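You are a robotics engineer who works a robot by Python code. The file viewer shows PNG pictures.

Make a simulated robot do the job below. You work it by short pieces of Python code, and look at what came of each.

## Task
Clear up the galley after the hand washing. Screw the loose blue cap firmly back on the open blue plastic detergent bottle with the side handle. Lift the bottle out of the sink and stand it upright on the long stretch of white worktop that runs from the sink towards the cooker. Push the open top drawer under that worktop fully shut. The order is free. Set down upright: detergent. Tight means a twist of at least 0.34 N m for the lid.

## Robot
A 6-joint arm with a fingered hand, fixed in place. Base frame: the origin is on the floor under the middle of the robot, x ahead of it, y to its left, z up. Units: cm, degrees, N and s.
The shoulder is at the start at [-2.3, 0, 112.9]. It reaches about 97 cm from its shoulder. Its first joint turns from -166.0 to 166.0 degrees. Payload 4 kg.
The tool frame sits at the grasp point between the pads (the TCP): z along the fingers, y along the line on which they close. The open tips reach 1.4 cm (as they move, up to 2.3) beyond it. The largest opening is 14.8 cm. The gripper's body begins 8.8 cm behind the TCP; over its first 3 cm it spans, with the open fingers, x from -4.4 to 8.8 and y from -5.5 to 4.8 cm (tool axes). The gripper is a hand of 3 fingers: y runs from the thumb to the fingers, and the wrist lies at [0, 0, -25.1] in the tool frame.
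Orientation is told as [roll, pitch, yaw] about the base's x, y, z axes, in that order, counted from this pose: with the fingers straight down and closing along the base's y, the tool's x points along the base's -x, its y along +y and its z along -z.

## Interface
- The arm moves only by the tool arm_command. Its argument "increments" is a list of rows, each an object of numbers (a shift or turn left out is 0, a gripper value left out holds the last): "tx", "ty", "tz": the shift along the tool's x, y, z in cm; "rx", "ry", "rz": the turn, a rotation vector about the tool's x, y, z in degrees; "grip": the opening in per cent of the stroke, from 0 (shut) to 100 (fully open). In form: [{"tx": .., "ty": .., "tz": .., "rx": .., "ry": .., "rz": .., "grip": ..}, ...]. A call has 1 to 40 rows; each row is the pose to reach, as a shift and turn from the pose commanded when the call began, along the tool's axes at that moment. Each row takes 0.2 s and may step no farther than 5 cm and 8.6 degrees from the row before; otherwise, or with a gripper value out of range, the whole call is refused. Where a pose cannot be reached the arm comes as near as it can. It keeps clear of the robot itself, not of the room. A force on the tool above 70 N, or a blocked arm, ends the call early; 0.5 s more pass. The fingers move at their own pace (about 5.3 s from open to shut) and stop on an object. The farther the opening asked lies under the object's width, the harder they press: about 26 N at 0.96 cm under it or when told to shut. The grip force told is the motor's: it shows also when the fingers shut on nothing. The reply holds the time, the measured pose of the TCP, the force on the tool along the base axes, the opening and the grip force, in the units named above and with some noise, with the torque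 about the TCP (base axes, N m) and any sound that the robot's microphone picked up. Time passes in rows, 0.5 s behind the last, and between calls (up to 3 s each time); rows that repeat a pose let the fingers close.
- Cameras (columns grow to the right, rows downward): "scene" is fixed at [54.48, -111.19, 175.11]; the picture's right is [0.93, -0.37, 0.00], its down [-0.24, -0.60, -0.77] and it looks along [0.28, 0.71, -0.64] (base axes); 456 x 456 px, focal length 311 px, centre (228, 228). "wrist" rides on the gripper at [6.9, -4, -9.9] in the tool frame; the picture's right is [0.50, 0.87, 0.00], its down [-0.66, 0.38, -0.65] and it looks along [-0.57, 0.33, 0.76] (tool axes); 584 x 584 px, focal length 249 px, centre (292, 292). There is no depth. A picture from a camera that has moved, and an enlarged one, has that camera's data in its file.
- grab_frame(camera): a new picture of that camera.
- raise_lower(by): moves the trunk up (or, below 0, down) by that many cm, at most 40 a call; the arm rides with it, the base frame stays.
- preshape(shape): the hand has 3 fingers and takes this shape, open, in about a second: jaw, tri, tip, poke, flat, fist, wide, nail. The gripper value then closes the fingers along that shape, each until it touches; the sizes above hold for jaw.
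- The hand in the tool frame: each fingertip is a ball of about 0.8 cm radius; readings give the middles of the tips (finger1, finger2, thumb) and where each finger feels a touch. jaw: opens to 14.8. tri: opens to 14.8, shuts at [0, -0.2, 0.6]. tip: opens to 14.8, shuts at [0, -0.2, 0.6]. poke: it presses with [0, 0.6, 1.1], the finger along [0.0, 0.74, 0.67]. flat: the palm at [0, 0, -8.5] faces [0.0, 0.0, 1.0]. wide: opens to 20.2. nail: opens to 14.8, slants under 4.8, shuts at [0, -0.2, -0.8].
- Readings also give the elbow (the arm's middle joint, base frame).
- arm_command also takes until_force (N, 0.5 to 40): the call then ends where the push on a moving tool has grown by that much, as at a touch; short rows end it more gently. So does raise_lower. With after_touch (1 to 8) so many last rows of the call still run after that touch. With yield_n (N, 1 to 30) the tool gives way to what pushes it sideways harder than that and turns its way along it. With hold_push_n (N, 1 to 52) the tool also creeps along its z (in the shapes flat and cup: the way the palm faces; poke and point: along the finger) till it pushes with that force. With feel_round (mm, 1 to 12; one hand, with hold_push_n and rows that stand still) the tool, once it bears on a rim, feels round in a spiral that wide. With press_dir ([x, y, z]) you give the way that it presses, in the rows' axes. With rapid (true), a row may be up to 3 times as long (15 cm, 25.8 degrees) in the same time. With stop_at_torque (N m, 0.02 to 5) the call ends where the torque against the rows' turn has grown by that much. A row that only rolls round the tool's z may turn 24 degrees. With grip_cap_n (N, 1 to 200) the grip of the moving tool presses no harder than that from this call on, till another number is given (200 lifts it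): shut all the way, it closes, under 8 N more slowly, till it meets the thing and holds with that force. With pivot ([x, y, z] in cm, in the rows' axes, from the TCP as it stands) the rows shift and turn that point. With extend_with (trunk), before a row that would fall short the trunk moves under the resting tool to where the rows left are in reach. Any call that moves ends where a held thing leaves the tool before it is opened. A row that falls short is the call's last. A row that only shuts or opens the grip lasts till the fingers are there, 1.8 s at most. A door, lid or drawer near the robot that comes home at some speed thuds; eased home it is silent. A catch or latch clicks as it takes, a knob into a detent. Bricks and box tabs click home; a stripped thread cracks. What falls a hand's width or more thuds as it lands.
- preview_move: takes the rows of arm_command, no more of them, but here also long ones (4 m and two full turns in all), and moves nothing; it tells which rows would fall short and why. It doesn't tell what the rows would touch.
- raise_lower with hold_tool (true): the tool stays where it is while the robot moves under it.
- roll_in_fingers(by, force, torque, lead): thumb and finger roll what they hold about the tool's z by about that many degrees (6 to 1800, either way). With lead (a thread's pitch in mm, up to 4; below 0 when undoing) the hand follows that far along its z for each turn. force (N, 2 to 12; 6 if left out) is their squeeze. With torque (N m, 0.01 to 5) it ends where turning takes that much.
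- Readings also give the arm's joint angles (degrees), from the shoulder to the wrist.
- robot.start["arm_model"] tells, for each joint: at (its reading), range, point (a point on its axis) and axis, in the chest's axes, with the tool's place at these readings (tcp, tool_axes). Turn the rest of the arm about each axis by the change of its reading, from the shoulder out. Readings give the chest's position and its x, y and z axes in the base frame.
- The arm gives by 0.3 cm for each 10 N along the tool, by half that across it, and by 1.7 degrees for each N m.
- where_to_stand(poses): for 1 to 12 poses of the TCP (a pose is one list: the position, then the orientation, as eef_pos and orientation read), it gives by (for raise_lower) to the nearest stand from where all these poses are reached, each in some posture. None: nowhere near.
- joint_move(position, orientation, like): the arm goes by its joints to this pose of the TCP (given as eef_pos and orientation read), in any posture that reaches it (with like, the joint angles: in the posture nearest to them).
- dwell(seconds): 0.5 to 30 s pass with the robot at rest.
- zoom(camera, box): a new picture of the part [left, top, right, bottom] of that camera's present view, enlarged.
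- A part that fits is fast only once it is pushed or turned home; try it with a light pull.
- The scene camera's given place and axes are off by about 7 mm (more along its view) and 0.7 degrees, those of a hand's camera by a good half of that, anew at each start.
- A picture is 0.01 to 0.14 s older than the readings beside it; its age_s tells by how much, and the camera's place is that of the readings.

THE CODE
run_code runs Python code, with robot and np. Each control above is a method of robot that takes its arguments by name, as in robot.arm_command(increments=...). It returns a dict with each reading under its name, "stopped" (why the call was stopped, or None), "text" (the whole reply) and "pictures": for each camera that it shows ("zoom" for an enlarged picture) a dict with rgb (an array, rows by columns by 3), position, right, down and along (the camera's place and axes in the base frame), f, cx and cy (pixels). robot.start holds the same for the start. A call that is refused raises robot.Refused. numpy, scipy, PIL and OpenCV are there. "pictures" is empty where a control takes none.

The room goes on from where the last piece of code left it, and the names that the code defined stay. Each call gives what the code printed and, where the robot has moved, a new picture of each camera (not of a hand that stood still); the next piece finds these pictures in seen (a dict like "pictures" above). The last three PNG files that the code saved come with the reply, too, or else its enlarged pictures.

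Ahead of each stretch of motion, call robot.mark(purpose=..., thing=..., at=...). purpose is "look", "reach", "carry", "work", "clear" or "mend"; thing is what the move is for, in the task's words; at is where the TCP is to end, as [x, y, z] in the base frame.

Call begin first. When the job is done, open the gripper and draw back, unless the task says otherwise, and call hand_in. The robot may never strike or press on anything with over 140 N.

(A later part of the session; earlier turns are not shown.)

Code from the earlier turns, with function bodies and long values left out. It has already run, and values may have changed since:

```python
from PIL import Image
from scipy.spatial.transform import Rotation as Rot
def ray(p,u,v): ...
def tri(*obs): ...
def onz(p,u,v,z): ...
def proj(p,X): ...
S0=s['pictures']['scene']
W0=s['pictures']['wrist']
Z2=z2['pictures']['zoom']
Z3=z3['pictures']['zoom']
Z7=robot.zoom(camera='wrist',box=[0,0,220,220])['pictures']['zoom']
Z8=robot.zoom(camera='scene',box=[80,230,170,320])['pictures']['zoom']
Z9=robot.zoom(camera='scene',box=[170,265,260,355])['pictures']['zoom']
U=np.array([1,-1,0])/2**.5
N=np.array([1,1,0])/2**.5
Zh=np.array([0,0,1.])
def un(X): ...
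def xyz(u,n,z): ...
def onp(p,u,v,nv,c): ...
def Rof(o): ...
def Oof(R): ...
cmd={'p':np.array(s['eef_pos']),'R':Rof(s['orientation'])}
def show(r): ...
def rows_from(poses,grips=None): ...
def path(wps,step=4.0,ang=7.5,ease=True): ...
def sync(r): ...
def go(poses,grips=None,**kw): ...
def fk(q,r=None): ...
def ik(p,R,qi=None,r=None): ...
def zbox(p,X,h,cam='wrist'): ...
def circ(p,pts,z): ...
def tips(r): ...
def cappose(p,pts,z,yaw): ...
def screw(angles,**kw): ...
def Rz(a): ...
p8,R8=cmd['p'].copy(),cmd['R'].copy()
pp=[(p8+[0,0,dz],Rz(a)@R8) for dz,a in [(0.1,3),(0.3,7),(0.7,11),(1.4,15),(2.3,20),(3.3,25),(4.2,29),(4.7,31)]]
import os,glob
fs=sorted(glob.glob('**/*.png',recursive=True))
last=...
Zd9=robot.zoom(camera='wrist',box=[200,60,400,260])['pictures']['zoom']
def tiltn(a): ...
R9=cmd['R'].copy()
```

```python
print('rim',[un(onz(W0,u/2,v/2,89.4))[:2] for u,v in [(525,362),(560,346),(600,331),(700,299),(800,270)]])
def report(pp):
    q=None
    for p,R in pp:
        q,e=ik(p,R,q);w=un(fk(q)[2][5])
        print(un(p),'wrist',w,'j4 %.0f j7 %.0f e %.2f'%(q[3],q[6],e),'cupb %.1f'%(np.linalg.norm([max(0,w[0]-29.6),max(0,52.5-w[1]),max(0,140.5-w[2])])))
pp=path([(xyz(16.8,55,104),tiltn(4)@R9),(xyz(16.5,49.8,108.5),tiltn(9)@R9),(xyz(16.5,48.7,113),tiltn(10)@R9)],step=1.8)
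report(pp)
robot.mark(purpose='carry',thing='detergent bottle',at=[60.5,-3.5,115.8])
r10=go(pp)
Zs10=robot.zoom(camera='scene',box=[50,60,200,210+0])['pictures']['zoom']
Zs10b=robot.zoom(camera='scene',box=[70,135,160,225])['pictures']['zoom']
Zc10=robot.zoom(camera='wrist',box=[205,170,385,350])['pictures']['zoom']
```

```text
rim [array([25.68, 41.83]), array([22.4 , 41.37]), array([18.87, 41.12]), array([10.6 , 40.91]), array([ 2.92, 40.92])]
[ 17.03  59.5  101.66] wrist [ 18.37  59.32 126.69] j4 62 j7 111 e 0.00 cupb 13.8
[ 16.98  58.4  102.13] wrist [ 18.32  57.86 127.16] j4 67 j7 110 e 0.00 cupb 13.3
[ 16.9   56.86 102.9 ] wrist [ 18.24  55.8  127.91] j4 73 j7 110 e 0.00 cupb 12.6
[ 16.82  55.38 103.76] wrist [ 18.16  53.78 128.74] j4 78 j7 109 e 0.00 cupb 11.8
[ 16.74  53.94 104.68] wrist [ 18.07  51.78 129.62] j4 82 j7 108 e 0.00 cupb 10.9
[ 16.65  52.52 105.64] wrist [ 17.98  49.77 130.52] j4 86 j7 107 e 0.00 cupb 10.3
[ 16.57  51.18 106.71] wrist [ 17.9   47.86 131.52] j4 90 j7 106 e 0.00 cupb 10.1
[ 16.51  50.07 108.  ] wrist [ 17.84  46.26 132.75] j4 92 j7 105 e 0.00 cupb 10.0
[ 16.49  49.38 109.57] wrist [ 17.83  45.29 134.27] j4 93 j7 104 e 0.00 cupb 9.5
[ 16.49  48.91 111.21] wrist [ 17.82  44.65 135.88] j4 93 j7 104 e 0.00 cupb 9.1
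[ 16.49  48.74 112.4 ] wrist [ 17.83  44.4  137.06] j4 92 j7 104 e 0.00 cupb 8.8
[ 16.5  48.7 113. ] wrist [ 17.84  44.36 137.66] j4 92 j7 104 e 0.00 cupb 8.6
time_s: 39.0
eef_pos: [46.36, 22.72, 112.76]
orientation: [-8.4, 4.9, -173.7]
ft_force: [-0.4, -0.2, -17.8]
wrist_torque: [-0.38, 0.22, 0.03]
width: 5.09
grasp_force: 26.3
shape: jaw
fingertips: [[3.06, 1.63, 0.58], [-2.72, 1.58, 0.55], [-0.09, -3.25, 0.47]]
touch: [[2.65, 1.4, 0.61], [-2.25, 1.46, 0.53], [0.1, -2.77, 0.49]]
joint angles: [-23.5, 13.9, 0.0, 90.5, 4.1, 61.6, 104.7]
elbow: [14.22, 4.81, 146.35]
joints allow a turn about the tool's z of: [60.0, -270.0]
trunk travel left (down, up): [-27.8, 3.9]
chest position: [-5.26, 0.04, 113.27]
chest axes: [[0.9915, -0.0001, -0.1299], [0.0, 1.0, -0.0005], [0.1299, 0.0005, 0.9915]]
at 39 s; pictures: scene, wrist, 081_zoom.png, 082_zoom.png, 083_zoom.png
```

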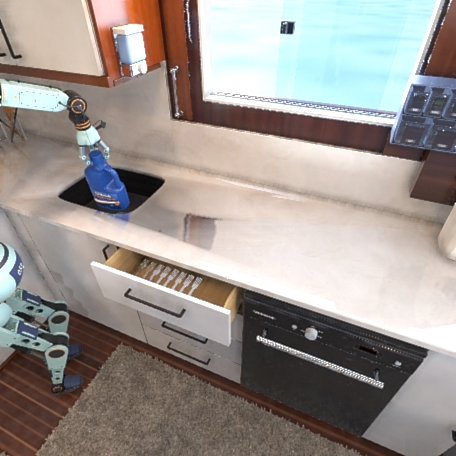

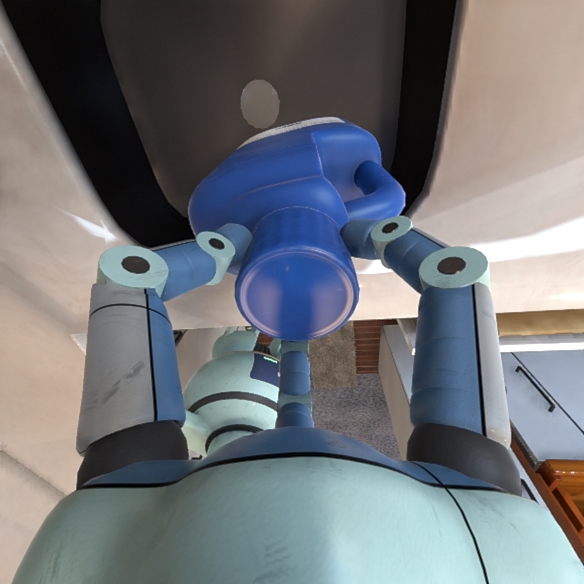

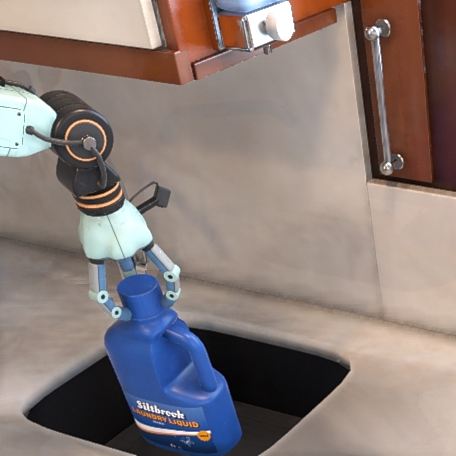

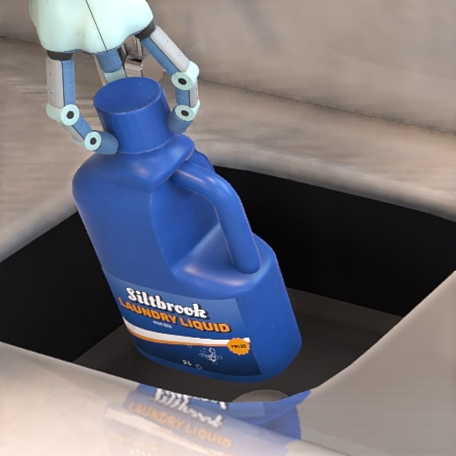

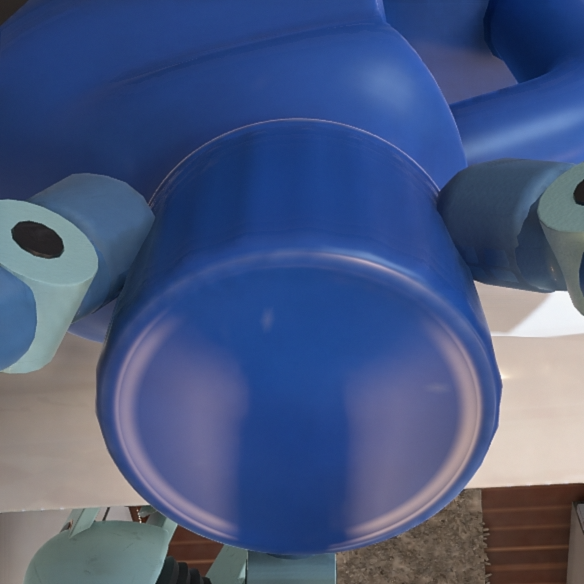

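```python
print('base front edge',[un(onp(Zs10b,200,376,N,n)) for n in (46.5,47.5,48.5)])
pp=path([(xyz(16.8,47.2,117.5),tiltn(9)@R9),(xyz(20,44.8,119.8),tiltn(7)@R9),(xyz(32,41.3,119.8),tiltn(2.5)@R9),(xyz(42.5,40.2,119.2),tiltn(0.3)@R9),(xyz(45.3,40.2,117.6),R9)],step=2.0)
report(pp)
print(robot.preview_move(increments=rows_from(pp))['text'])
```

```text
base front edge [array([18.47, 46.5 , 87.22]), array([17.33, 47.5 , 86.21]), array([16.19, 48.5 , 85.19])]
[ 16.39  48.56 113.64] wrist [ 17.73  44.24 138.3 ] j4 91 j7 105 e 0.00 cupb 8.5
[ 16.31  48.2  114.9 ] wrist [ 17.65  43.97 139.58] j4 90 j7 105 e 0.00 cupb 8.6
[ 16.52  47.56 116.66] wrist [ 17.85  43.51 141.36] j4 89 j7 105 e 0.00 cupb 9.0
[ 17.25  46.8  118.2 ] wrist [ 18.59  43.04 142.95] j4 87 j7 104 e 0.00 cupb 9.5
[ 18.48  45.86 119.26] wrist [ 19.82  42.44 144.06] j4 86 j7 102 e 0.00 cupb 10.1
[ 19.95  44.83 119.8 ] wrist [ 21.29  41.77 144.65] j4 84 j7 101 e 0.00 cupb 10.7
[ 21.6   43.93 119.8 ] wrist [ 22.94  41.23 144.69] j4 84 j7 98 e 0.00 cupb 11.3
[ 23.36  43.25 119.8 ] wrist [ 24.69  40.88 144.72] j4 82 j7 96 e 0.00 cupb 11.6
[ 25.17  42.72 119.8 ] wrist [ 26.5   40.66 144.75] j4 80 j7 95 e 0.00 cupb 11.8
[ 27.    42.28 119.8 ] wrist [ 28.34  40.52 144.77] j4 78 j7 93 e 0.00 cupb 12.0
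[ 28.85  41.91 119.8 ] wrist [ 30.18  40.41 144.79] j4 76 j7 91 e 0.00 cupb 12.1
[ 30.7   41.55 119.8 ] wrist [ 32.04  40.31 144.8 ] j4 73 j7 89 e 0.00 cupb 12.4
[ 32.55  41.19 119.8 ] wrist [ 33.89  40.17 144.81] j4 70 j7 88 e 0.00 cupb 13.1
[ 34.41  40.89 119.77] wrist [ 35.75  40.07 144.79] j4 66 j7 86 e 0.00 cupb 13.9
[ 36.28  40.65 119.71] wrist [ 37.62  40.03 144.74] j4 63 j7 85 e 0.00 cupb 14.8
[ 38.15  40.47 119.61] wrist [ 39.49  40.02 144.64] j4 58 j7 83 e 0.00 cupb 15.9
[ 40.03  40.33 119.47] wrist [ 41.36  40.03 144.5 ] j4 54 j7 82 e 0.00 cupb 17.1
[ 41.9   40.23 119.27] wrist [ 43.24  40.06 144.31] j4 48 j7 81 e 0.00 cupb 18.5
[ 43.69  40.18 118.75] wrist [ 45.02  40.11 143.78] j4 43 j7 80 e 0.00 cupb 19.8
[ 44.77  40.19 117.99] wrist [ 46.1   40.17 143.03] j4 40 j7 79 e 0.00 cupb 20.6
[ 45.3  40.2 117.6] wrist [ 46.64  40.21 142.64] j4 39 j7 79 e 0.00 cupb 21.0
every row is in reach
fingertips at the last pose, as now bent (base frame): [[63.7, -5.1, 116.5], [57.9, -5.7, 116.9], [60.1, -0.6, 117.0]]
at 39 s; pictures: scene, wrist
```

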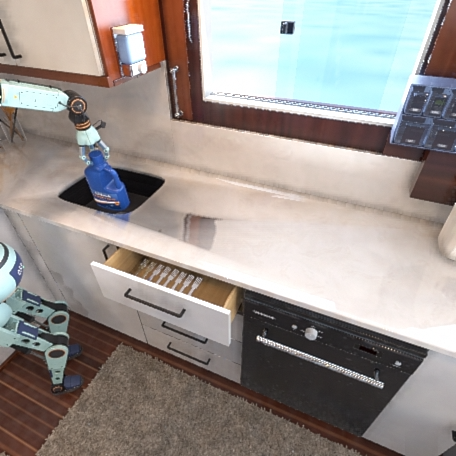

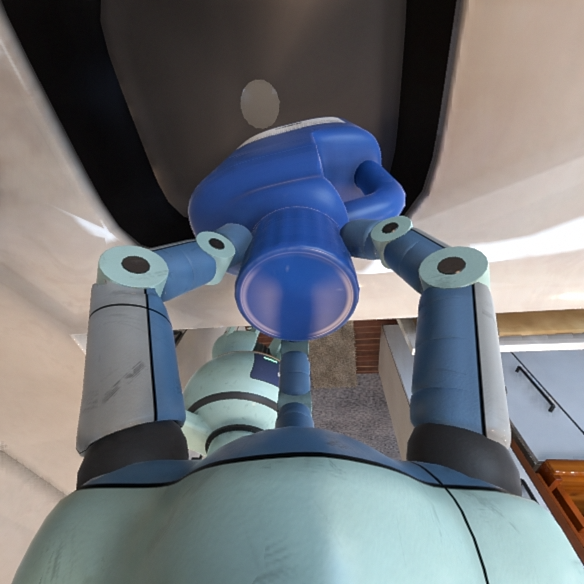

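```python
pp=path([(xyz(16.8,47.2,117.5),tiltn(9)@R9),(xyz(20,44.8,119.8),tiltn(7)@R9),(xyz(32,41.3,119.8),tiltn(2.5)@R9),(xyz(42.8,40.5,119.1),tiltn(0.3)@R9),(xyz(46,40.5,117.4),R9)],step=2.0)
robot.mark(purpose='carry',thing='detergent bottle',at=[float(a) for a in xyz(46,40.5,115.8)])
r11=go(pp)
Zs11=zbox(S0,xyz(46,40.5,104),50,'scene')
Zc11=robot.zoom(camera='wrist',box=[205,170,385,350])['pictures']['zoom']
```

```text
time_s: 44.5
eef_pos: [61.11, -4.1, 117.34]
orientation: [-3.1, -2.3, -173.4]
ft_force: [-0.9, 0.9, -16.8]
wrist_torque: [-0.11, -0.06, 0.01]
width: 5.11
grasp_force: 25.9
shape: jaw
fingertips: [[3.06, 1.63, 0.58], [-2.72, 1.58, 0.55], [-0.09, -3.25, 0.47]]
touch: [[2.73, 1.41, 0.58], [-2.22, 1.59, 0.46], [0.11, -2.85, 0.5]]
joint angles: [5.0, 42.3, 0.0, 33.1, 3.3, 100.2, 79.0]
elbow: [28.42, -2.56, 134.1]
joints allow a turn about the tool's z of: [90.0, -250.0]
trunk travel left (down, up): [-27.8, 3.9]
chest position: [-5.16, -0.03, 113.2]
chest axes: [[0.9915, 0.0, -0.1301], [0.0, 1.0, 0.0], [0.1301, 0.0, 0.9915]]
at 45 s; pictures: scene, wrist, 088_zoom.png, 089_zoom.png
```

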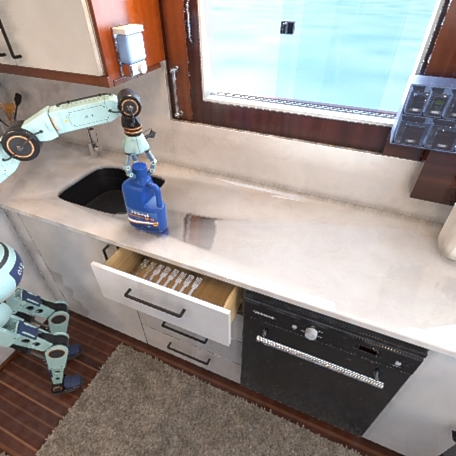

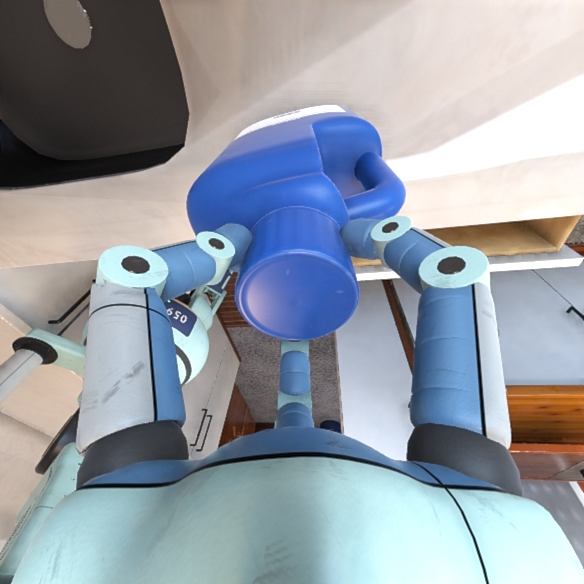

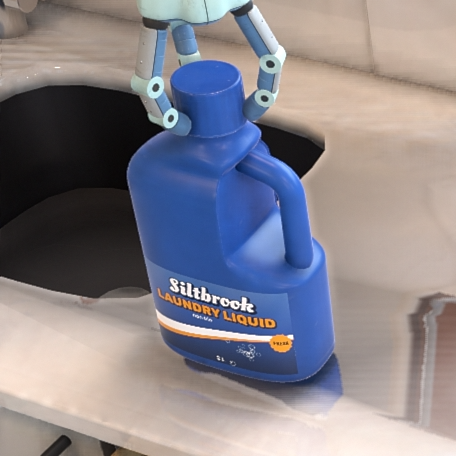

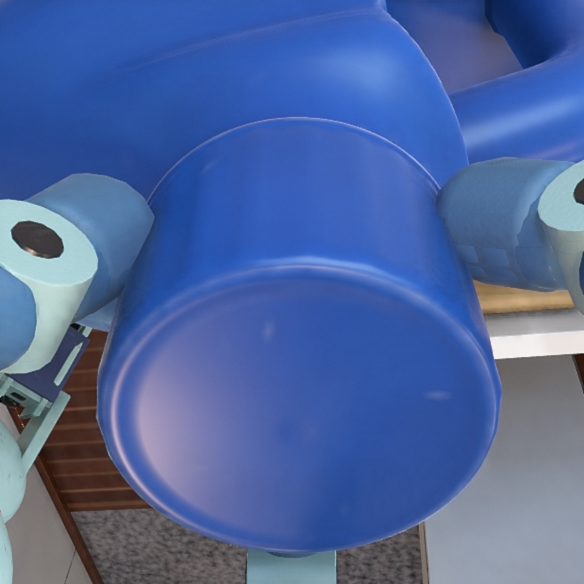

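```python
print(cappose(Zc11,[(268,330),(437,395),(345,510),(195,476)],119,np.radians(-173-65)))
for z in (114.7,115,115.3): print('bottom',z,circ(Zc11,[(149,200),(200,150),(297,117),(380,140),(441,191)],z))
for z in (118.5,118.8,119.1): print('top',z,circ(Zc11,[(97,408),(500,408),(297,549),(150,494),(445,495)],z))
print(np.degrees(-Rof(r11['orientation'])[:2,2]))
```

```text
(array([ 61.63,  -4.19, 118.83]), array([ 4.83, -3.75]), np.float64(1.2396752677177005))
bottom 114.7 [61.32 -4.13  5.8 ]
bottom 115 [61.48 -4.02  5.66]
bottom 115.3 [61.65 -3.91  5.52]
top 118.5 [61.41 -4.19  5.67]
top 118.8 [61.65 -4.03  5.47]
top 119.1 [61.89 -3.88  5.26]
[ 2.64 -2.81]
at 45 s; pictures: none, as the robot has not moved
```

```python
def tiltu(a): return Rot.from_rotvec(np.cross(Zh,-U)*np.radians(a)).as_matrix()
p11=cmd['p'].copy()
pp=[(p11+[0,0,-0.25*i],tiltu(min(1.8,0.45*i))@R9) for i in range(1,13)]
r12=go(pp,until_force=13)
Zs12=zbox(S0,xyz(46,40.5,104),50,'scene')
```

```text
time_s: 46.2
eef_pos: [61.06, -4.15, 116.6]
orientation: [-1.5, -1.6, -173.3]
ft_force: [0.2, 0.7, -13.7]
wrist_torque: [0.02, -0.01, 0.01]
width: 5.12
grasp_force: 25.6
shape: jaw
fingertips: [[3.06, 1.63, 0.58], [-2.72, 1.58, 0.55], [-0.09, -3.25, 0.47]]
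touch: [[2.68, 1.4, 0.66], [-2.23, 1.53, 0.48], [0.15, -2.85, 0.47]]
joint angles: [4.6, 39.3, 0.0, 39.7, 1.9, 95.3, 79.0]
elbow: [27.42, -2.02, 135.86]
joints allow a turn about the tool's z of: [90.0, -250.0]
trunk travel left (down, up): [-27.8, 3.9]
chest position: [-5.21, -0.02, 113.19]
chest axes: [[0.9915, 0.0, -0.1299], [0.0, 1.0, -0.0001], [0.1299, 0.0001, 0.9915]]
stopped in row 6: the force on the tool changed by as much as was asked; the commanded pose now lies on the row's line, as far along as the tool got
at 46 s; pictures: scene, wrist, 092_zoom.png
```

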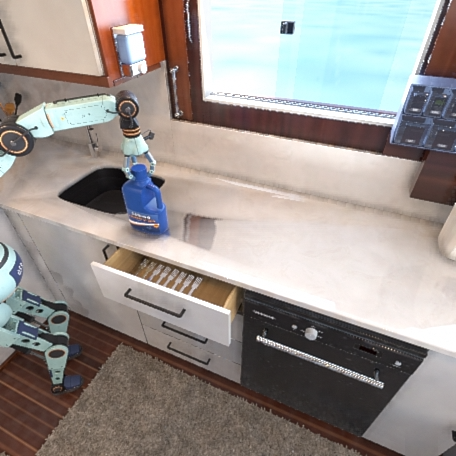

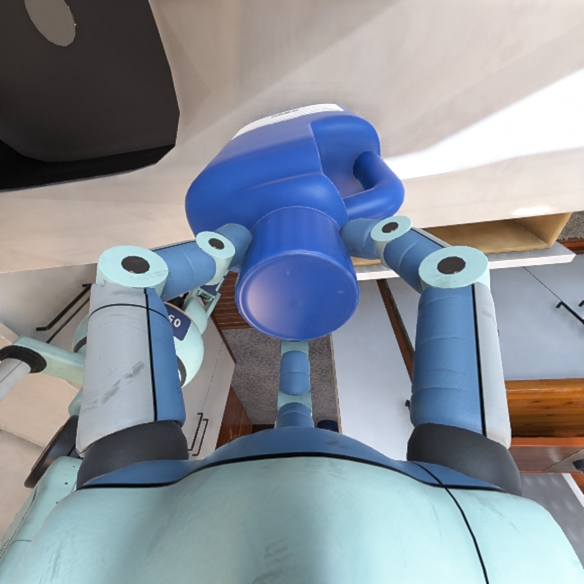

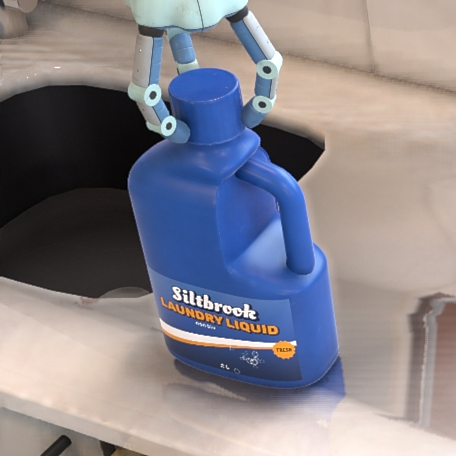

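```python
Zd12=robot.zoom(camera='wrist',box=[474,190,584,300])['pictures']['zoom']
for z in (83,84,85,86):
    print(z,'TL',un(onz(Z8,54,176,z)),un(onz(Z8,68,158,z)),'TR',un(onz(Z9,298,250,z)),un(onz(Z9,307,232,z)),'W back edge',un(onz(Z7,0,138,z)),un(onz(Z7,300,0,z)),'W front edge',un(onz(Z7,0,68,z)),un(onz(Z7,145,0,z)))
```

```text
83 TL [31.77 17.48 83.  ] [31.4  19.49 83.  ] TR [92.25 18.13 83.  ] [92.24 19.71 83.  ] W back edge [58.39 16.13 83.  ] [38.59 16.19 83.  ] W front edge [55.7  14.06 83.  ] [46.2  14.14 83.  ]
84 TL [32.69 16.86 84.  ] [32.33 18.84 84.  ] TR [92.52 17.5  84.  ] [92.51 19.06 84.  ] W back edge [57.59 16.39 84.  ] [38.17 16.45 84.  ] W front edge [54.95 14.37 84.  ] [45.64 14.45 84.  ]
85 TL [33.62 16.23 85.  ] [33.26 18.19 85.  ] TR [92.79 16.86 85.  ] [92.78 18.41 85.  ] W back edge [56.79 16.66 85.  ] [37.76 16.72 85.  ] W front edge [54.21 14.68 85.  ] [45.08 14.76 85.  ]
86 TL [34.55 15.61 86.  ] [34.19 17.54 86.  ] TR [93.06 16.23 86.  ] [93.05 17.76 86.  ] W back edge [55.99 16.93 86.  ] [37.34 16.99 86.  ] W front edge [53.46 14.99 86.  ] [44.52 15.07 86.  ]
at 46 s; pictures: 094_zoom.png
```

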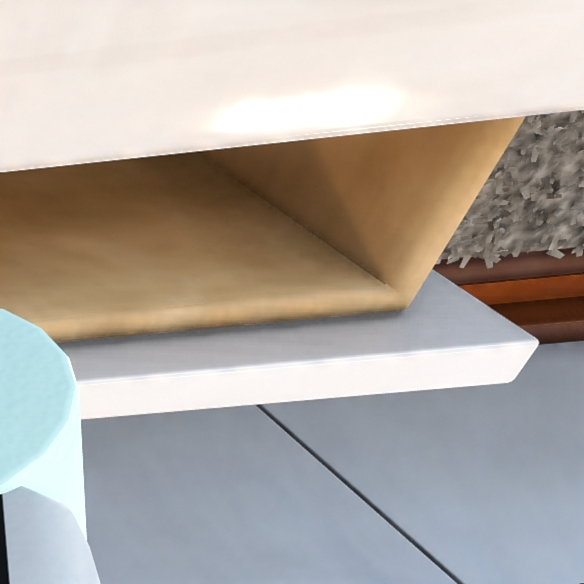

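```python
for a,b in [((298,250),(512,381)),((307,232),(538,342))]:
    X,e=tri((Z9,*a),(Zd12,*b));print(un(X),e)
for z in (85,86): print(un(onz(Zd12,512,381,z)),un(onz(Zd12,85,418,z)),'edge',un(onz(Zd12,0,172,89.4)),un(onz(Zd12,583,110,89.4)))
nf=16.2
print('bottom',un(onp(Z8,121,336,N,15.8)),un(onp(Z9,298,413,N,16.5)))
hl=un(onp(Z8,253,302,N,16));hr=un(onp(Z9,71,229,N,16.3));print('handle roots',hl,hr)
print('handle corners',un(onz(Z8,231,331,hl[2])),un(onz(Z9,50,260,hr[2])))
print('2nd drawer, right edge',[un(onp(Z2,410,310,U,u)) for u in (92.5,93.5)],[un(onp(Z2,157,263,U,u)) for u in (34,)],[un(onp(Z2,171,313,U,u)) for u in (34,)])
```

```text
[93.05 15.47 86.77] [0.34, 0.34]
[93.05 17.02 86.73] [0.32, 0.32]
[94.74 13.84 85.  ] [80.64 13.88 85.  ] edge [71.64 27.02 89.4 ] [86.63 26.95 89.4 ]
[93.6  14.67 86.  ] [79.85 14.7  86.  ] edge [71.64 27.02 89.4 ] [86.63 26.95 89.4 ]
bottom [34.43 15.8  65.97] [92.98 16.5  64.84]
handle roots [51.09 16.   78.51] [75.04 16.3  78.1 ]
handle corners [51.27 13.06 78.51] [74.97 13.41 78.1 ]
2nd drawer, right edge [array([92.5 , 33.12, 40.91]), array([93.5 , 30.15, 46.35])] [array([34.  , 31.32, 22.79])] [array([34.  , 30.86,  2.67])]
at 46 s; pictures: none, as the robot has not moved
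```

```python
W12=seen['wrist'];print('opposite cabinets',un(onz(W12,340,400,0)),un(onz(W12,337,340,0)))
p12,R12=cmd['p'].copy(),cmd['R'].copy()
r=go([(p12+[0,0,-0.2],R12),(p12+[0,0,-0.4],R12)]);r13=r
if abs(r['ft_force'][2])<7:
    robot.mark(purpose='clear',thing='detergent bottle',at=[float(a) for a in xyz(45.5,39.3,121.8)])
    p=cmd['p'].copy()
    pp=[(p,R12)]+path([(p+[0,0,2.8],tiltu(2)@tiltn(2)@R12),(xyz(45.5,39.3,121.8),tiltu(3)@tiltn(5)@R12)],step=2.0,ease=False)
    r14=go(pp,[56]*len(pp))
Zs14=zbox(S0,xyz(46,40.5,106),50,'scene')
```

```text
opposite cabinets [  55.53 -219.65    0.  ] [  55.28 -116.11    0.  ]
time_s: 46.8
eef_pos: [60.84, -4.1, 116.66]
orientation: [-1.7, -1.5, -173.4]
ft_force: [-1.7, 2.6, -6.6]
wrist_torque: [0.02, -0.02, 0.06]
width: 5.12
grasp_force: 26.5
shape: jaw
fingertips: [[3.06, 1.63, 0.58], [-2.72, 1.58, 0.55], [-0.09, -3.25, 0.47]]
touch: [[2.76, 1.44, 0.54], [-2.24, 1.6, 0.44], [0.06, -2.76, 0.49]]
joint angles: [4.6, 38.9, 0.0, 40.7, 2.0, 94.7, 79.0]
elbow: [27.27, -2.07, 135.63]
joints allow a turn about the tool's z of: [90.0, -250.0]
trunk travel left (down, up): [-27.8, 3.9]
chest position: [-5.41, 0.01, 113.3]
chest axes: [[0.9916, 0.0, -0.1291], [0.0, 1.0, -0.0003], [0.1291, 0.0002, 0.9916]]
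time_s: 50.6
eef_pos: [60.17, -4.5, 121.56]
orientation: [-1.9, 4.2, -173.6]
ft_force: [0.2, -0.3, -0.4]
wrist_torque: [-0.02, 0.04, 0.02]
width: 8.27
grasp_force: 0.0
shape: jaw
fingertips: [[4.25, 2.46, 0.63], [-4.33, 2.59, 0.63], [0.02, -5.01, 0.63]]
joint angles: [5.6, 32.7, 0.0, 43.8, 3.6, 92.4, 78.1]
elbow: [24.71, -2.22, 138.99]
joints allow a turn about the tool's z of: [90.0, -250.0]
trunk travel left (down, up): [-27.8, 3.9]
chest position: [-5.41, -0.02, 113.29]
chest axes: [[0.9916, 0.0, -0.1292], [0.0, 1.0, 0.0], [0.1292, 0.0, 0.9916]]
at 51 s; pictures: scene, wrist, 097_zoom.png
```

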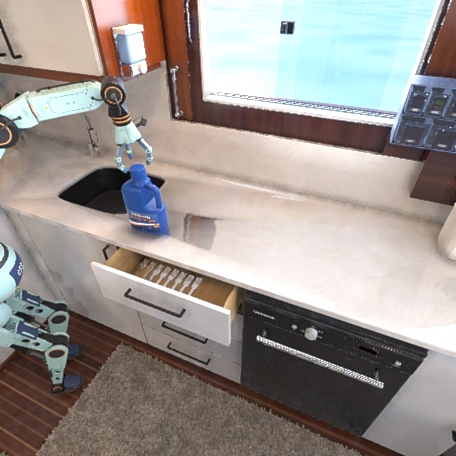

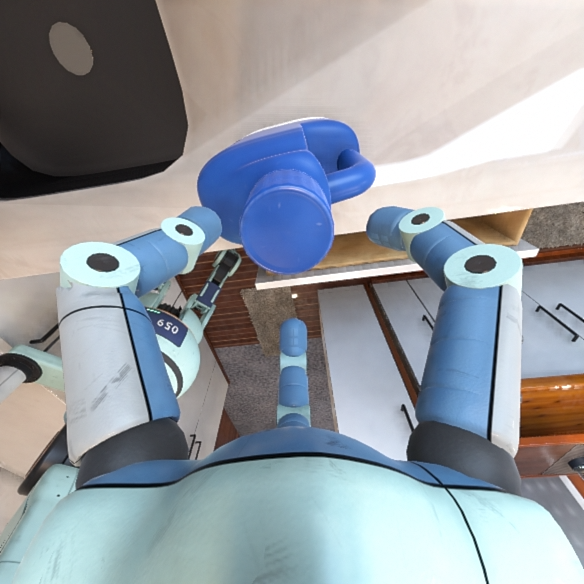

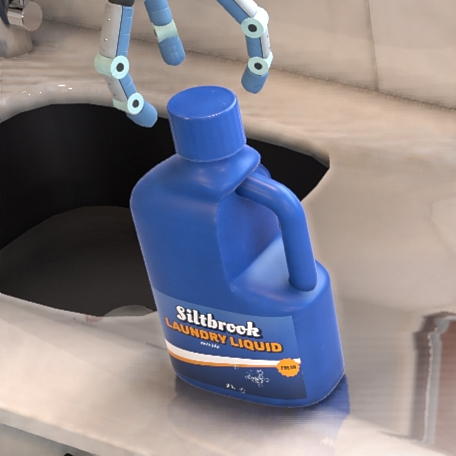

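```python
W14=seen['wrist']
print('opposite unit floor line',un(onz(W14,318,290,0)),un(onz(W14,330,400,0)),'left unit',un(onz(W14,215,345,0)),un(onz(W14,228,382,0)))
print('drawer',un(onz(W14,256,288,86.2)),un(onz(W14,532,257,86.2)))
def Rpush(pitch,roll,az=45):
    zt=np.array([np.cos(np.radians(az))*np.cos(np.radians(pitch)),np.sin(np.radians(az))*np.cos(np.radians(pitch)),-np.sin(np.radians(pitch))])
    R=cmd['R'];a=np.cross(R[:,2],zt);R=Rot.from_rotvec(a/np.linalg.norm(a)*np.arccos(R[:,2]@zt)).as_matrix()@R
    return R@Rz(roll)
def rep2(pp,q=None,every=2):
    for i,(p,R) in enumerate(pp):
        q,e=ik(p,R,q);P=fk(q)[2]
        if i%every==0 or i==len(pp)-1: print(un(p),'wrist',un(P[5]),'cam',un(p+R@[6.9,-4,-9.9]),q.round(0),round(e,2))
    return q
for roll in (0,):
    RP=Rpush(25,roll,35)
    Rm=lambda t: Rot.from_rotvec(Rot.from_matrix(RP@cmd['R'].T).as_rotvec()*t).as_matrix()@cmd['R']
    pp=path([(xyz(45.3,30,122.5),Rm(0.12)),(xyz(44.5,15,112),Rm(0.42)),(xyz(43.5,7,92),Rm(0.8)),(xyz(43,7.5,80),Rm(0.97)),(xyz(43,10.5,76.5),RP)],step=4.3)
    print(len(pp));q=rep2(pp);rep2([(xyz(43,n,76.5),RP) for n in (15,20,25,29)],q,1)
print(robot.preview_move(increments=rows_from(pp+[(xyz(43,30,76.5),RP)]))['text'])
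```

```text
opposite unit floor line [ 50.36 -49.9    0.  ] [  50.72 -181.27    0.  ] left unit [-32.88 -90.24   0.  ] [ -37.15 -138.24    0.  ]
drawer [34.26 15.67 86.2 ] [92.51 14.8  86.2 ]
18
[ 45.48  37.87 122.06] wrist [ 45.04  35.41 147.01] cam [ 46.41  44.76 132.71] [ 7. 30.  0. 49.  5. 90. 76.] 0.0
[ 45.33  30.83 122.5 ] wrist [ 44.48  26.03 147.09] cam [ 46.08  36.69 133.76] [15. 18.  0. 68. 11. 80. 67.] 0.0
[ 45.02  23.09 119.95] wrist [ 43.6   15.08 143.66] cam [ 45.49  27.4  131.9 ] [27.  9.  0. 88. 21. 69. 50.] 0.0
[ 44.67  16.94 114.41] wrist [ 42.71   5.84 136.81] cam [ 44.86  19.62 126.84] [ 38.   7.   0. 103.  35.  61.  29.] 0.0
[ 44.18  12.15 107.66] wrist [ 41.63  -2.31 127.98] cam [ 44.02  12.86 120.35] [ 48.  12.   0. 114.  51.  57.   3.] 0.0
[ 43.72   8.6  100.18] wrist [ 40.67  -8.71 118.05] cam [ 43.23   7.41 112.83] [ 55.  23.   0. 119.  65.  58. -21.] 0.0
[43.5   7.   92.07] wrist [ 40.03 -12.69 107.2 ] cam [ 42.69   4.01 104.4 ] [ 59.  38.   0. 118.  75.  62. -40.] 0.0
[43.28  7.22 83.78] wrist [ 39.49 -14.26  96.14] cam [42.19  2.66 95.59] [ 60.  54.   0. 113.  82.  68. -53.] 0.0
[42.97  9.38 77.43] wrist [ 39.04 -12.92  88.18] cam [41.74  3.99 88.87] [ 57.  66.   0. 107.  87.  71. -59.] 0.0
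[43.  10.5 76.5] wrist [ 39.06 -11.88  87.1 ] cam [41.75  5.03 87.91] [ 55.  67.   0. 106.  89.  71. -59.] 0.0
[43.  15.  76.5] wrist [39.06 -7.38 87.1 ] cam [41.75  9.53 87.91] [ 50.  66.   0. 108.  95.  71. -60.] 0.0
[43.  20.  76.5] wrist [39.06 -2.38 87.1 ] cam [41.75 14.53 87.91] [ 43.  66.   0. 109. 102.  70. -60.] 0.0
[43.  25.  76.5] wrist [39.06  2.62 87.1 ] cam [41.75 19.53 87.91] [ 36.  65.   0. 108. 108.  69. -60.] 0.0
[43.  29.  76.5] wrist [39.06  6.62 87.1 ] cam [41.75 23.53 87.91] [ 31.  65.   0. 107. 113.  68. -58.] 0.0
every row is in reach
fingertips at the last pose, as now bent (base frame): [[55.5, -11.7, 78.6], [50.6, -10.3, 71.6], [50.5, -4.8, 78.3]]
at 51 s; pictures: scene, wrist
```

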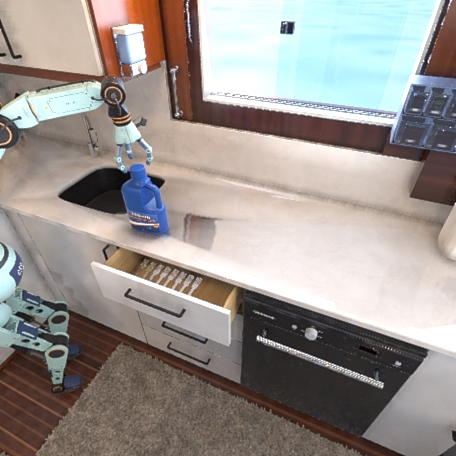

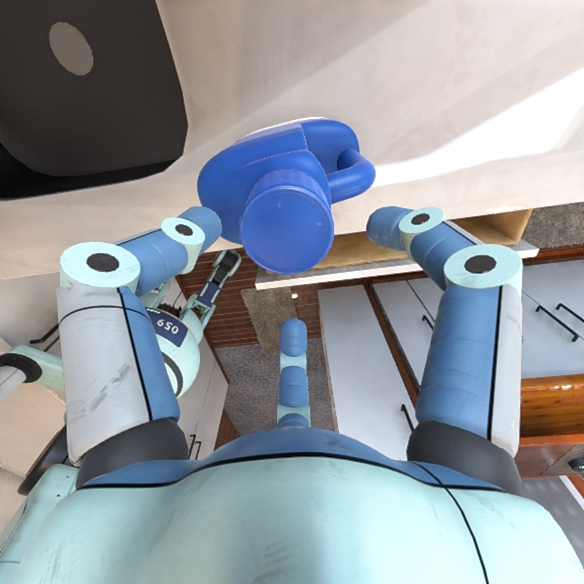

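```python
RP=Rpush(20,60,37)
Rs0=cmd['R'].copy()
sw=Rot.from_matrix(Rpush(20,0,37)@Rs0.T).as_rotvec()
Rm=lambda t: Rot.from_rotvec(sw*t).as_matrix()@Rs0@Rz(60*t)
pp=path([(xyz(45.3,30,122.7),Rm(0.12)),(xyz(44.5,15,112),Rm(0.42)),(xyz(43.5,7,92),Rm(0.8)),(xyz(42.8,7.5,79),Rm(0.97)),(xyz(42.7,11,75.5),RP)],step=4.3)
q=rep2(pp,every=3);rep2([(xyz(42.7,n,75.5),RP) for n in (20,30)],q,1)
robot.mark(purpose='reach',thing='open top drawer',at=[float(a) for a in xyz(42.7,11,75.5)])
g=np.r_[56,56,56,np.linspace(52,3,len(pp)-5),3,3]
r15=go(pp,g)
Zs15=robot.zoom(camera='scene',box=[40,200,220,380])['pictures']['zoom']
```

```text
[ 45.48  37.85 122.14] wrist [ 45.04  35.35 147.08] cam [ 46.55  44.7  132.8 ] [ 7. 30.  0. 49.  5. 90. 77.] 0.0
[ 45.16  26.52 121.97] wrist [ 44.14  19.59 146.04] cam [ 47.25  31.04 133.67] [22. 12.  0. 79. 17. 74. 68.] 0.0
[ 44.64  16.66 114.11] wrist [ 42.86   4.59 136.02] cam [ 47.83  17.85 126.36] [ 40.   8.   0. 103.  38.  61.  48.] 0.0
[ 43.93   9.95 103.35] wrist [ 41.54  -7.33 121.36] cam [ 48.28   7.07 114.94] [ 54.  19.   0. 116.  62.  61.  23.] 0.0
[43.48  6.99 91.08] wrist [ 40.53 -14.02 104.43] cam [ 48.65   0.63 100.8 ] [ 60.  43.   0. 116.  75.  68.   7.] 0.0
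[42.75  7.68 78.41] wrist [ 39.49 -15.41  87.63] cam [48.4  -0.86 85.94] [ 60.  67.   0. 104.  82.  75.   3.] 0.0
[42.7 11.  75.5] wrist [ 39.42 -12.33  84.08] cam [48.43  2.18 82.65] [ 56.  72.   0. 102.  87.  76.   2.] 0.0
[42.7 20.  75.5] wrist [39.42 -3.33 84.08] cam [48.43 11.18 82.65] [ 44.  70.   0. 104.  99.  75.   1.] 0.0
[42.7 30.  75.5] wrist [39.42  6.67 84.08] cam [48.43 21.18 82.65] [ 31.  69.   0. 103. 111.  73.   3.] 0.0
time_s: 54.8
eef_pos: [38.16, -22.51, 75.43]
orientation: [-70.0, 0.3, 126.8]
ft_force: [0.8, 0.9, -0.1]
wrist_torque: [0.08, -0.03, -0.04]
width: 0.48
grasp_force: 0.0
shape: jaw
fingertips: [[0.97, 0.54, 0.49], [-0.89, 0.52, 0.62], [-0.06, -1.03, 0.62]]
joint angles: [55.5, 71.8, 0.0, 101.8, 87.6, 76.2, 1.8]
elbow: [19.1, -30.15, 118.1]
joints allow a turn about the tool's z of: [170.0, -170.0]
trunk travel left (down, up): [-27.8, 3.9]
chest position: [-5.43, -0.02, 113.29]
chest axes: [[0.9917, 0.0, -0.1289], [0.0, 1.0, 0.0], [0.1289, 0.0, 0.9917]]
at 55 s; pictures: scene, wrist, 102_zoom.png
```

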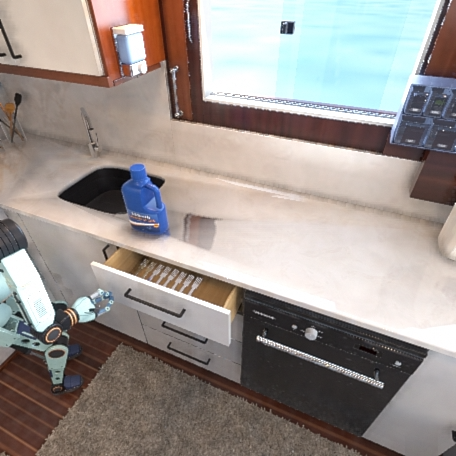

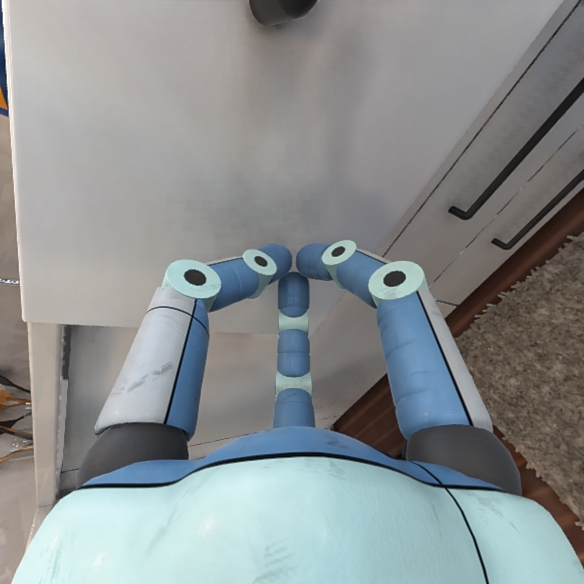

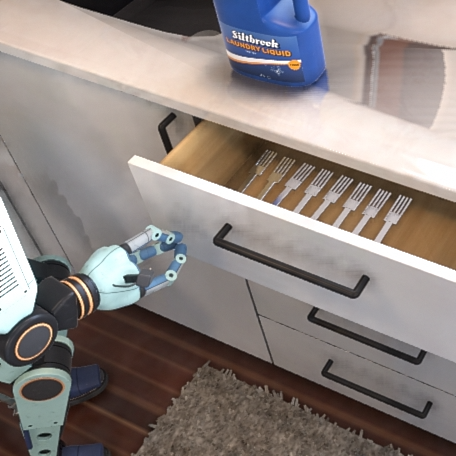

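```python
robot.mark(purpose='work',thing='open top drawer',at=[float(a) for a in xyz(42.7,28.5,75.5)])
pp=[(xyz(42.7,n,75.5),RP) for n in np.arange(11.5,30.6,0.5)]
r16=go(pp,until_force=22);print(un(r16['eef_pos']))
Zs16=robot.zoom(camera='scene',box=[80,220,260,400])['pictures']['zoom']
Zs16b=robot.zoom(camera='scene',box=[190,270,266,346])['pictures']['zoom']
```

```text
time_s: 62.9
eef_pos: [50.32, -10.15, 75.34]
orientation: [-70.1, 0.2, 126.6]
ft_force: [-2.8, -3.0, 2.0]
wrist_torque: [-0.01, -0.01, 0.01]
width: 0.53
grasp_force: 5.7
shape: jaw
fingertips: [[0.73, 0.46, 0.46], [-0.62, 0.49, 0.53], [0.11, -0.71, 0.42]]
touch: [-, -, [-0.24, -0.51, 0.86]]
joint angles: [33.0, 69.5, 0.0, 103.4, 110.0, 73.5, 2.1]
elbow: [29.35, -19.77, 118.33]
joints allow a turn about the tool's z of: [170.0, -170.0]
trunk travel left (down, up): [-27.8, 3.9]
chest position: [-5.32, -0.05, 113.33]
chest axes: [[0.9917, 0.0001, -0.1285], [0.0, 1.0, 0.0003], [0.1285, -0.0003, 0.9917]]
heard: click
stopped in row 38: the force on the tool changed by as much as was asked; the commanded pose now lies on the row's line, as far along as the tool got
[42.76 28.4  75.34]
at 63 s; pictures: scene, wrist, 105_zoom.png, 106_zoom.png
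```

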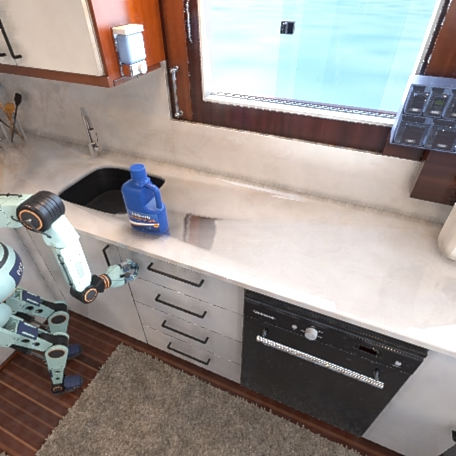

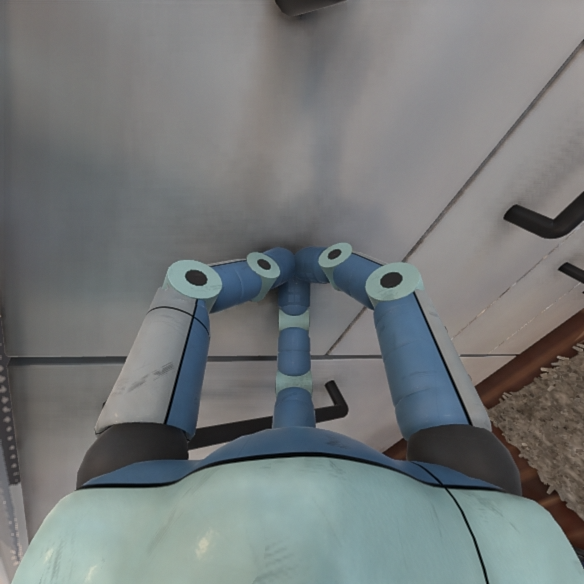

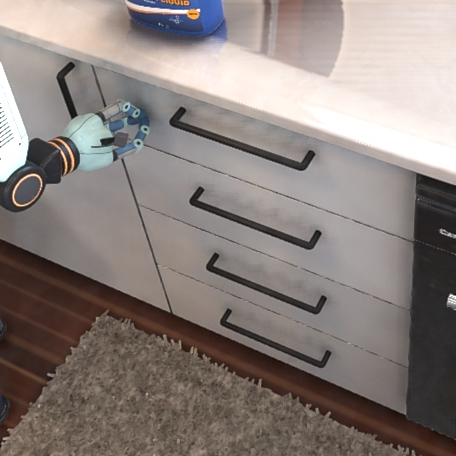

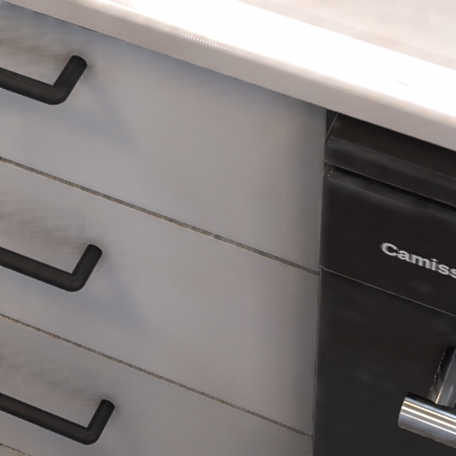

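```python
robot.mark(purpose='clear',thing='top drawer',at=[float(a) for a in xyz(42.7,9,80)])
pp=path([(xyz(42.7,20,76),RP),(xyz(42.7,9,80),RP)],step=1.8)
g=np.r_[3,3,3,np.linspace(15,100,len(pp)-3)]
r17=go(pp,g)
Zs17=robot.zoom(camera='scene',box=[80,220,260,400])['pictures']['zoom']
Zs17b=zbox(S0,xyz(46,40.5,104),42,'scene')
```

```text
time_s: 66.2
eef_pos: [36.91, -23.84, 80.11]
orientation: [-70.1, 0.3, 127.0]
ft_force: [-0.7, 0.3, -0.1]
wrist_torque: [-0.02, 0.0, 0.0]
width: 14.66
grasp_force: 0.2
shape: jaw
fingertips: [[7.18, 4.08, 0.58], [-7.12, 4.05, 0.57], [0.01, -8.26, 0.61]]
joint angles: [58.5, 65.3, 0.0, 106.1, 83.8, 76.8, 3.9]
elbow: [17.56, -30.57, 122.55]
joints allow a turn about the tool's z of: [160.0, -170.0]
trunk travel left (down, up): [-27.8, 3.9]
chest position: [-5.27, -0.02, 113.33]
chest axes: [[0.9916, 0.0, -0.129], [0.0, 1.0, 0.0], [0.129, 0.0, 0.9916]]
at 66 s; pictures: scene, wrist, 109_zoom.png, 110_zoom.png
```

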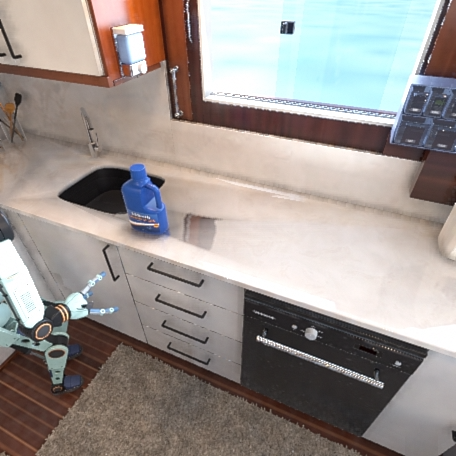

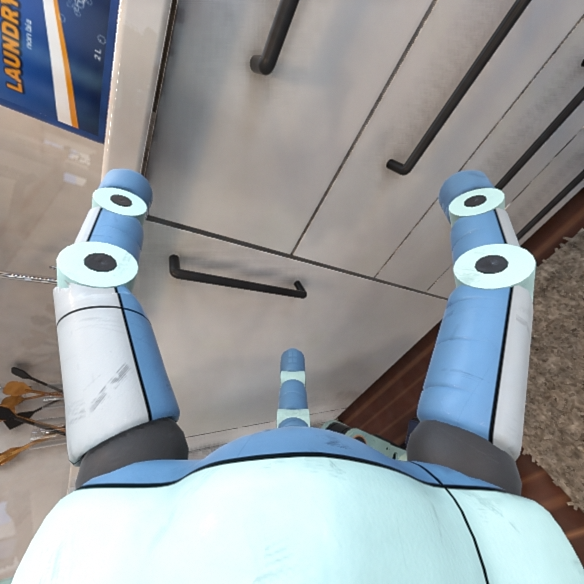

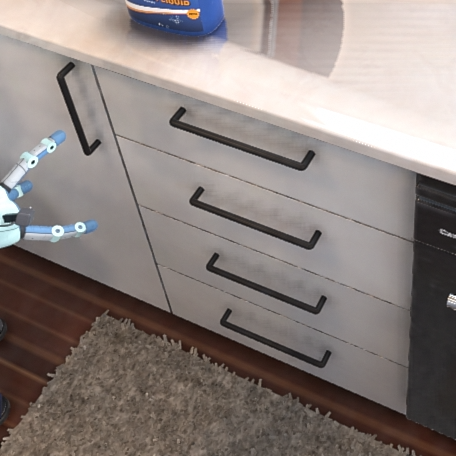

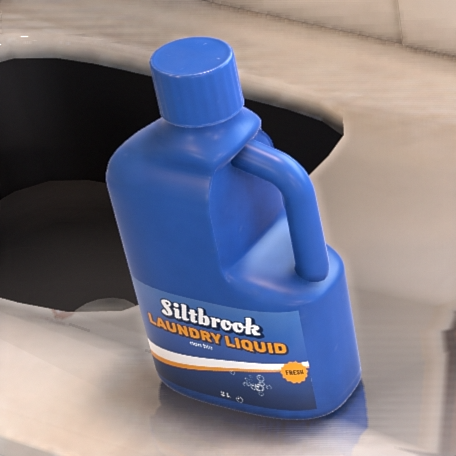

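Request:
hand_in()

```text
Handed in.
```

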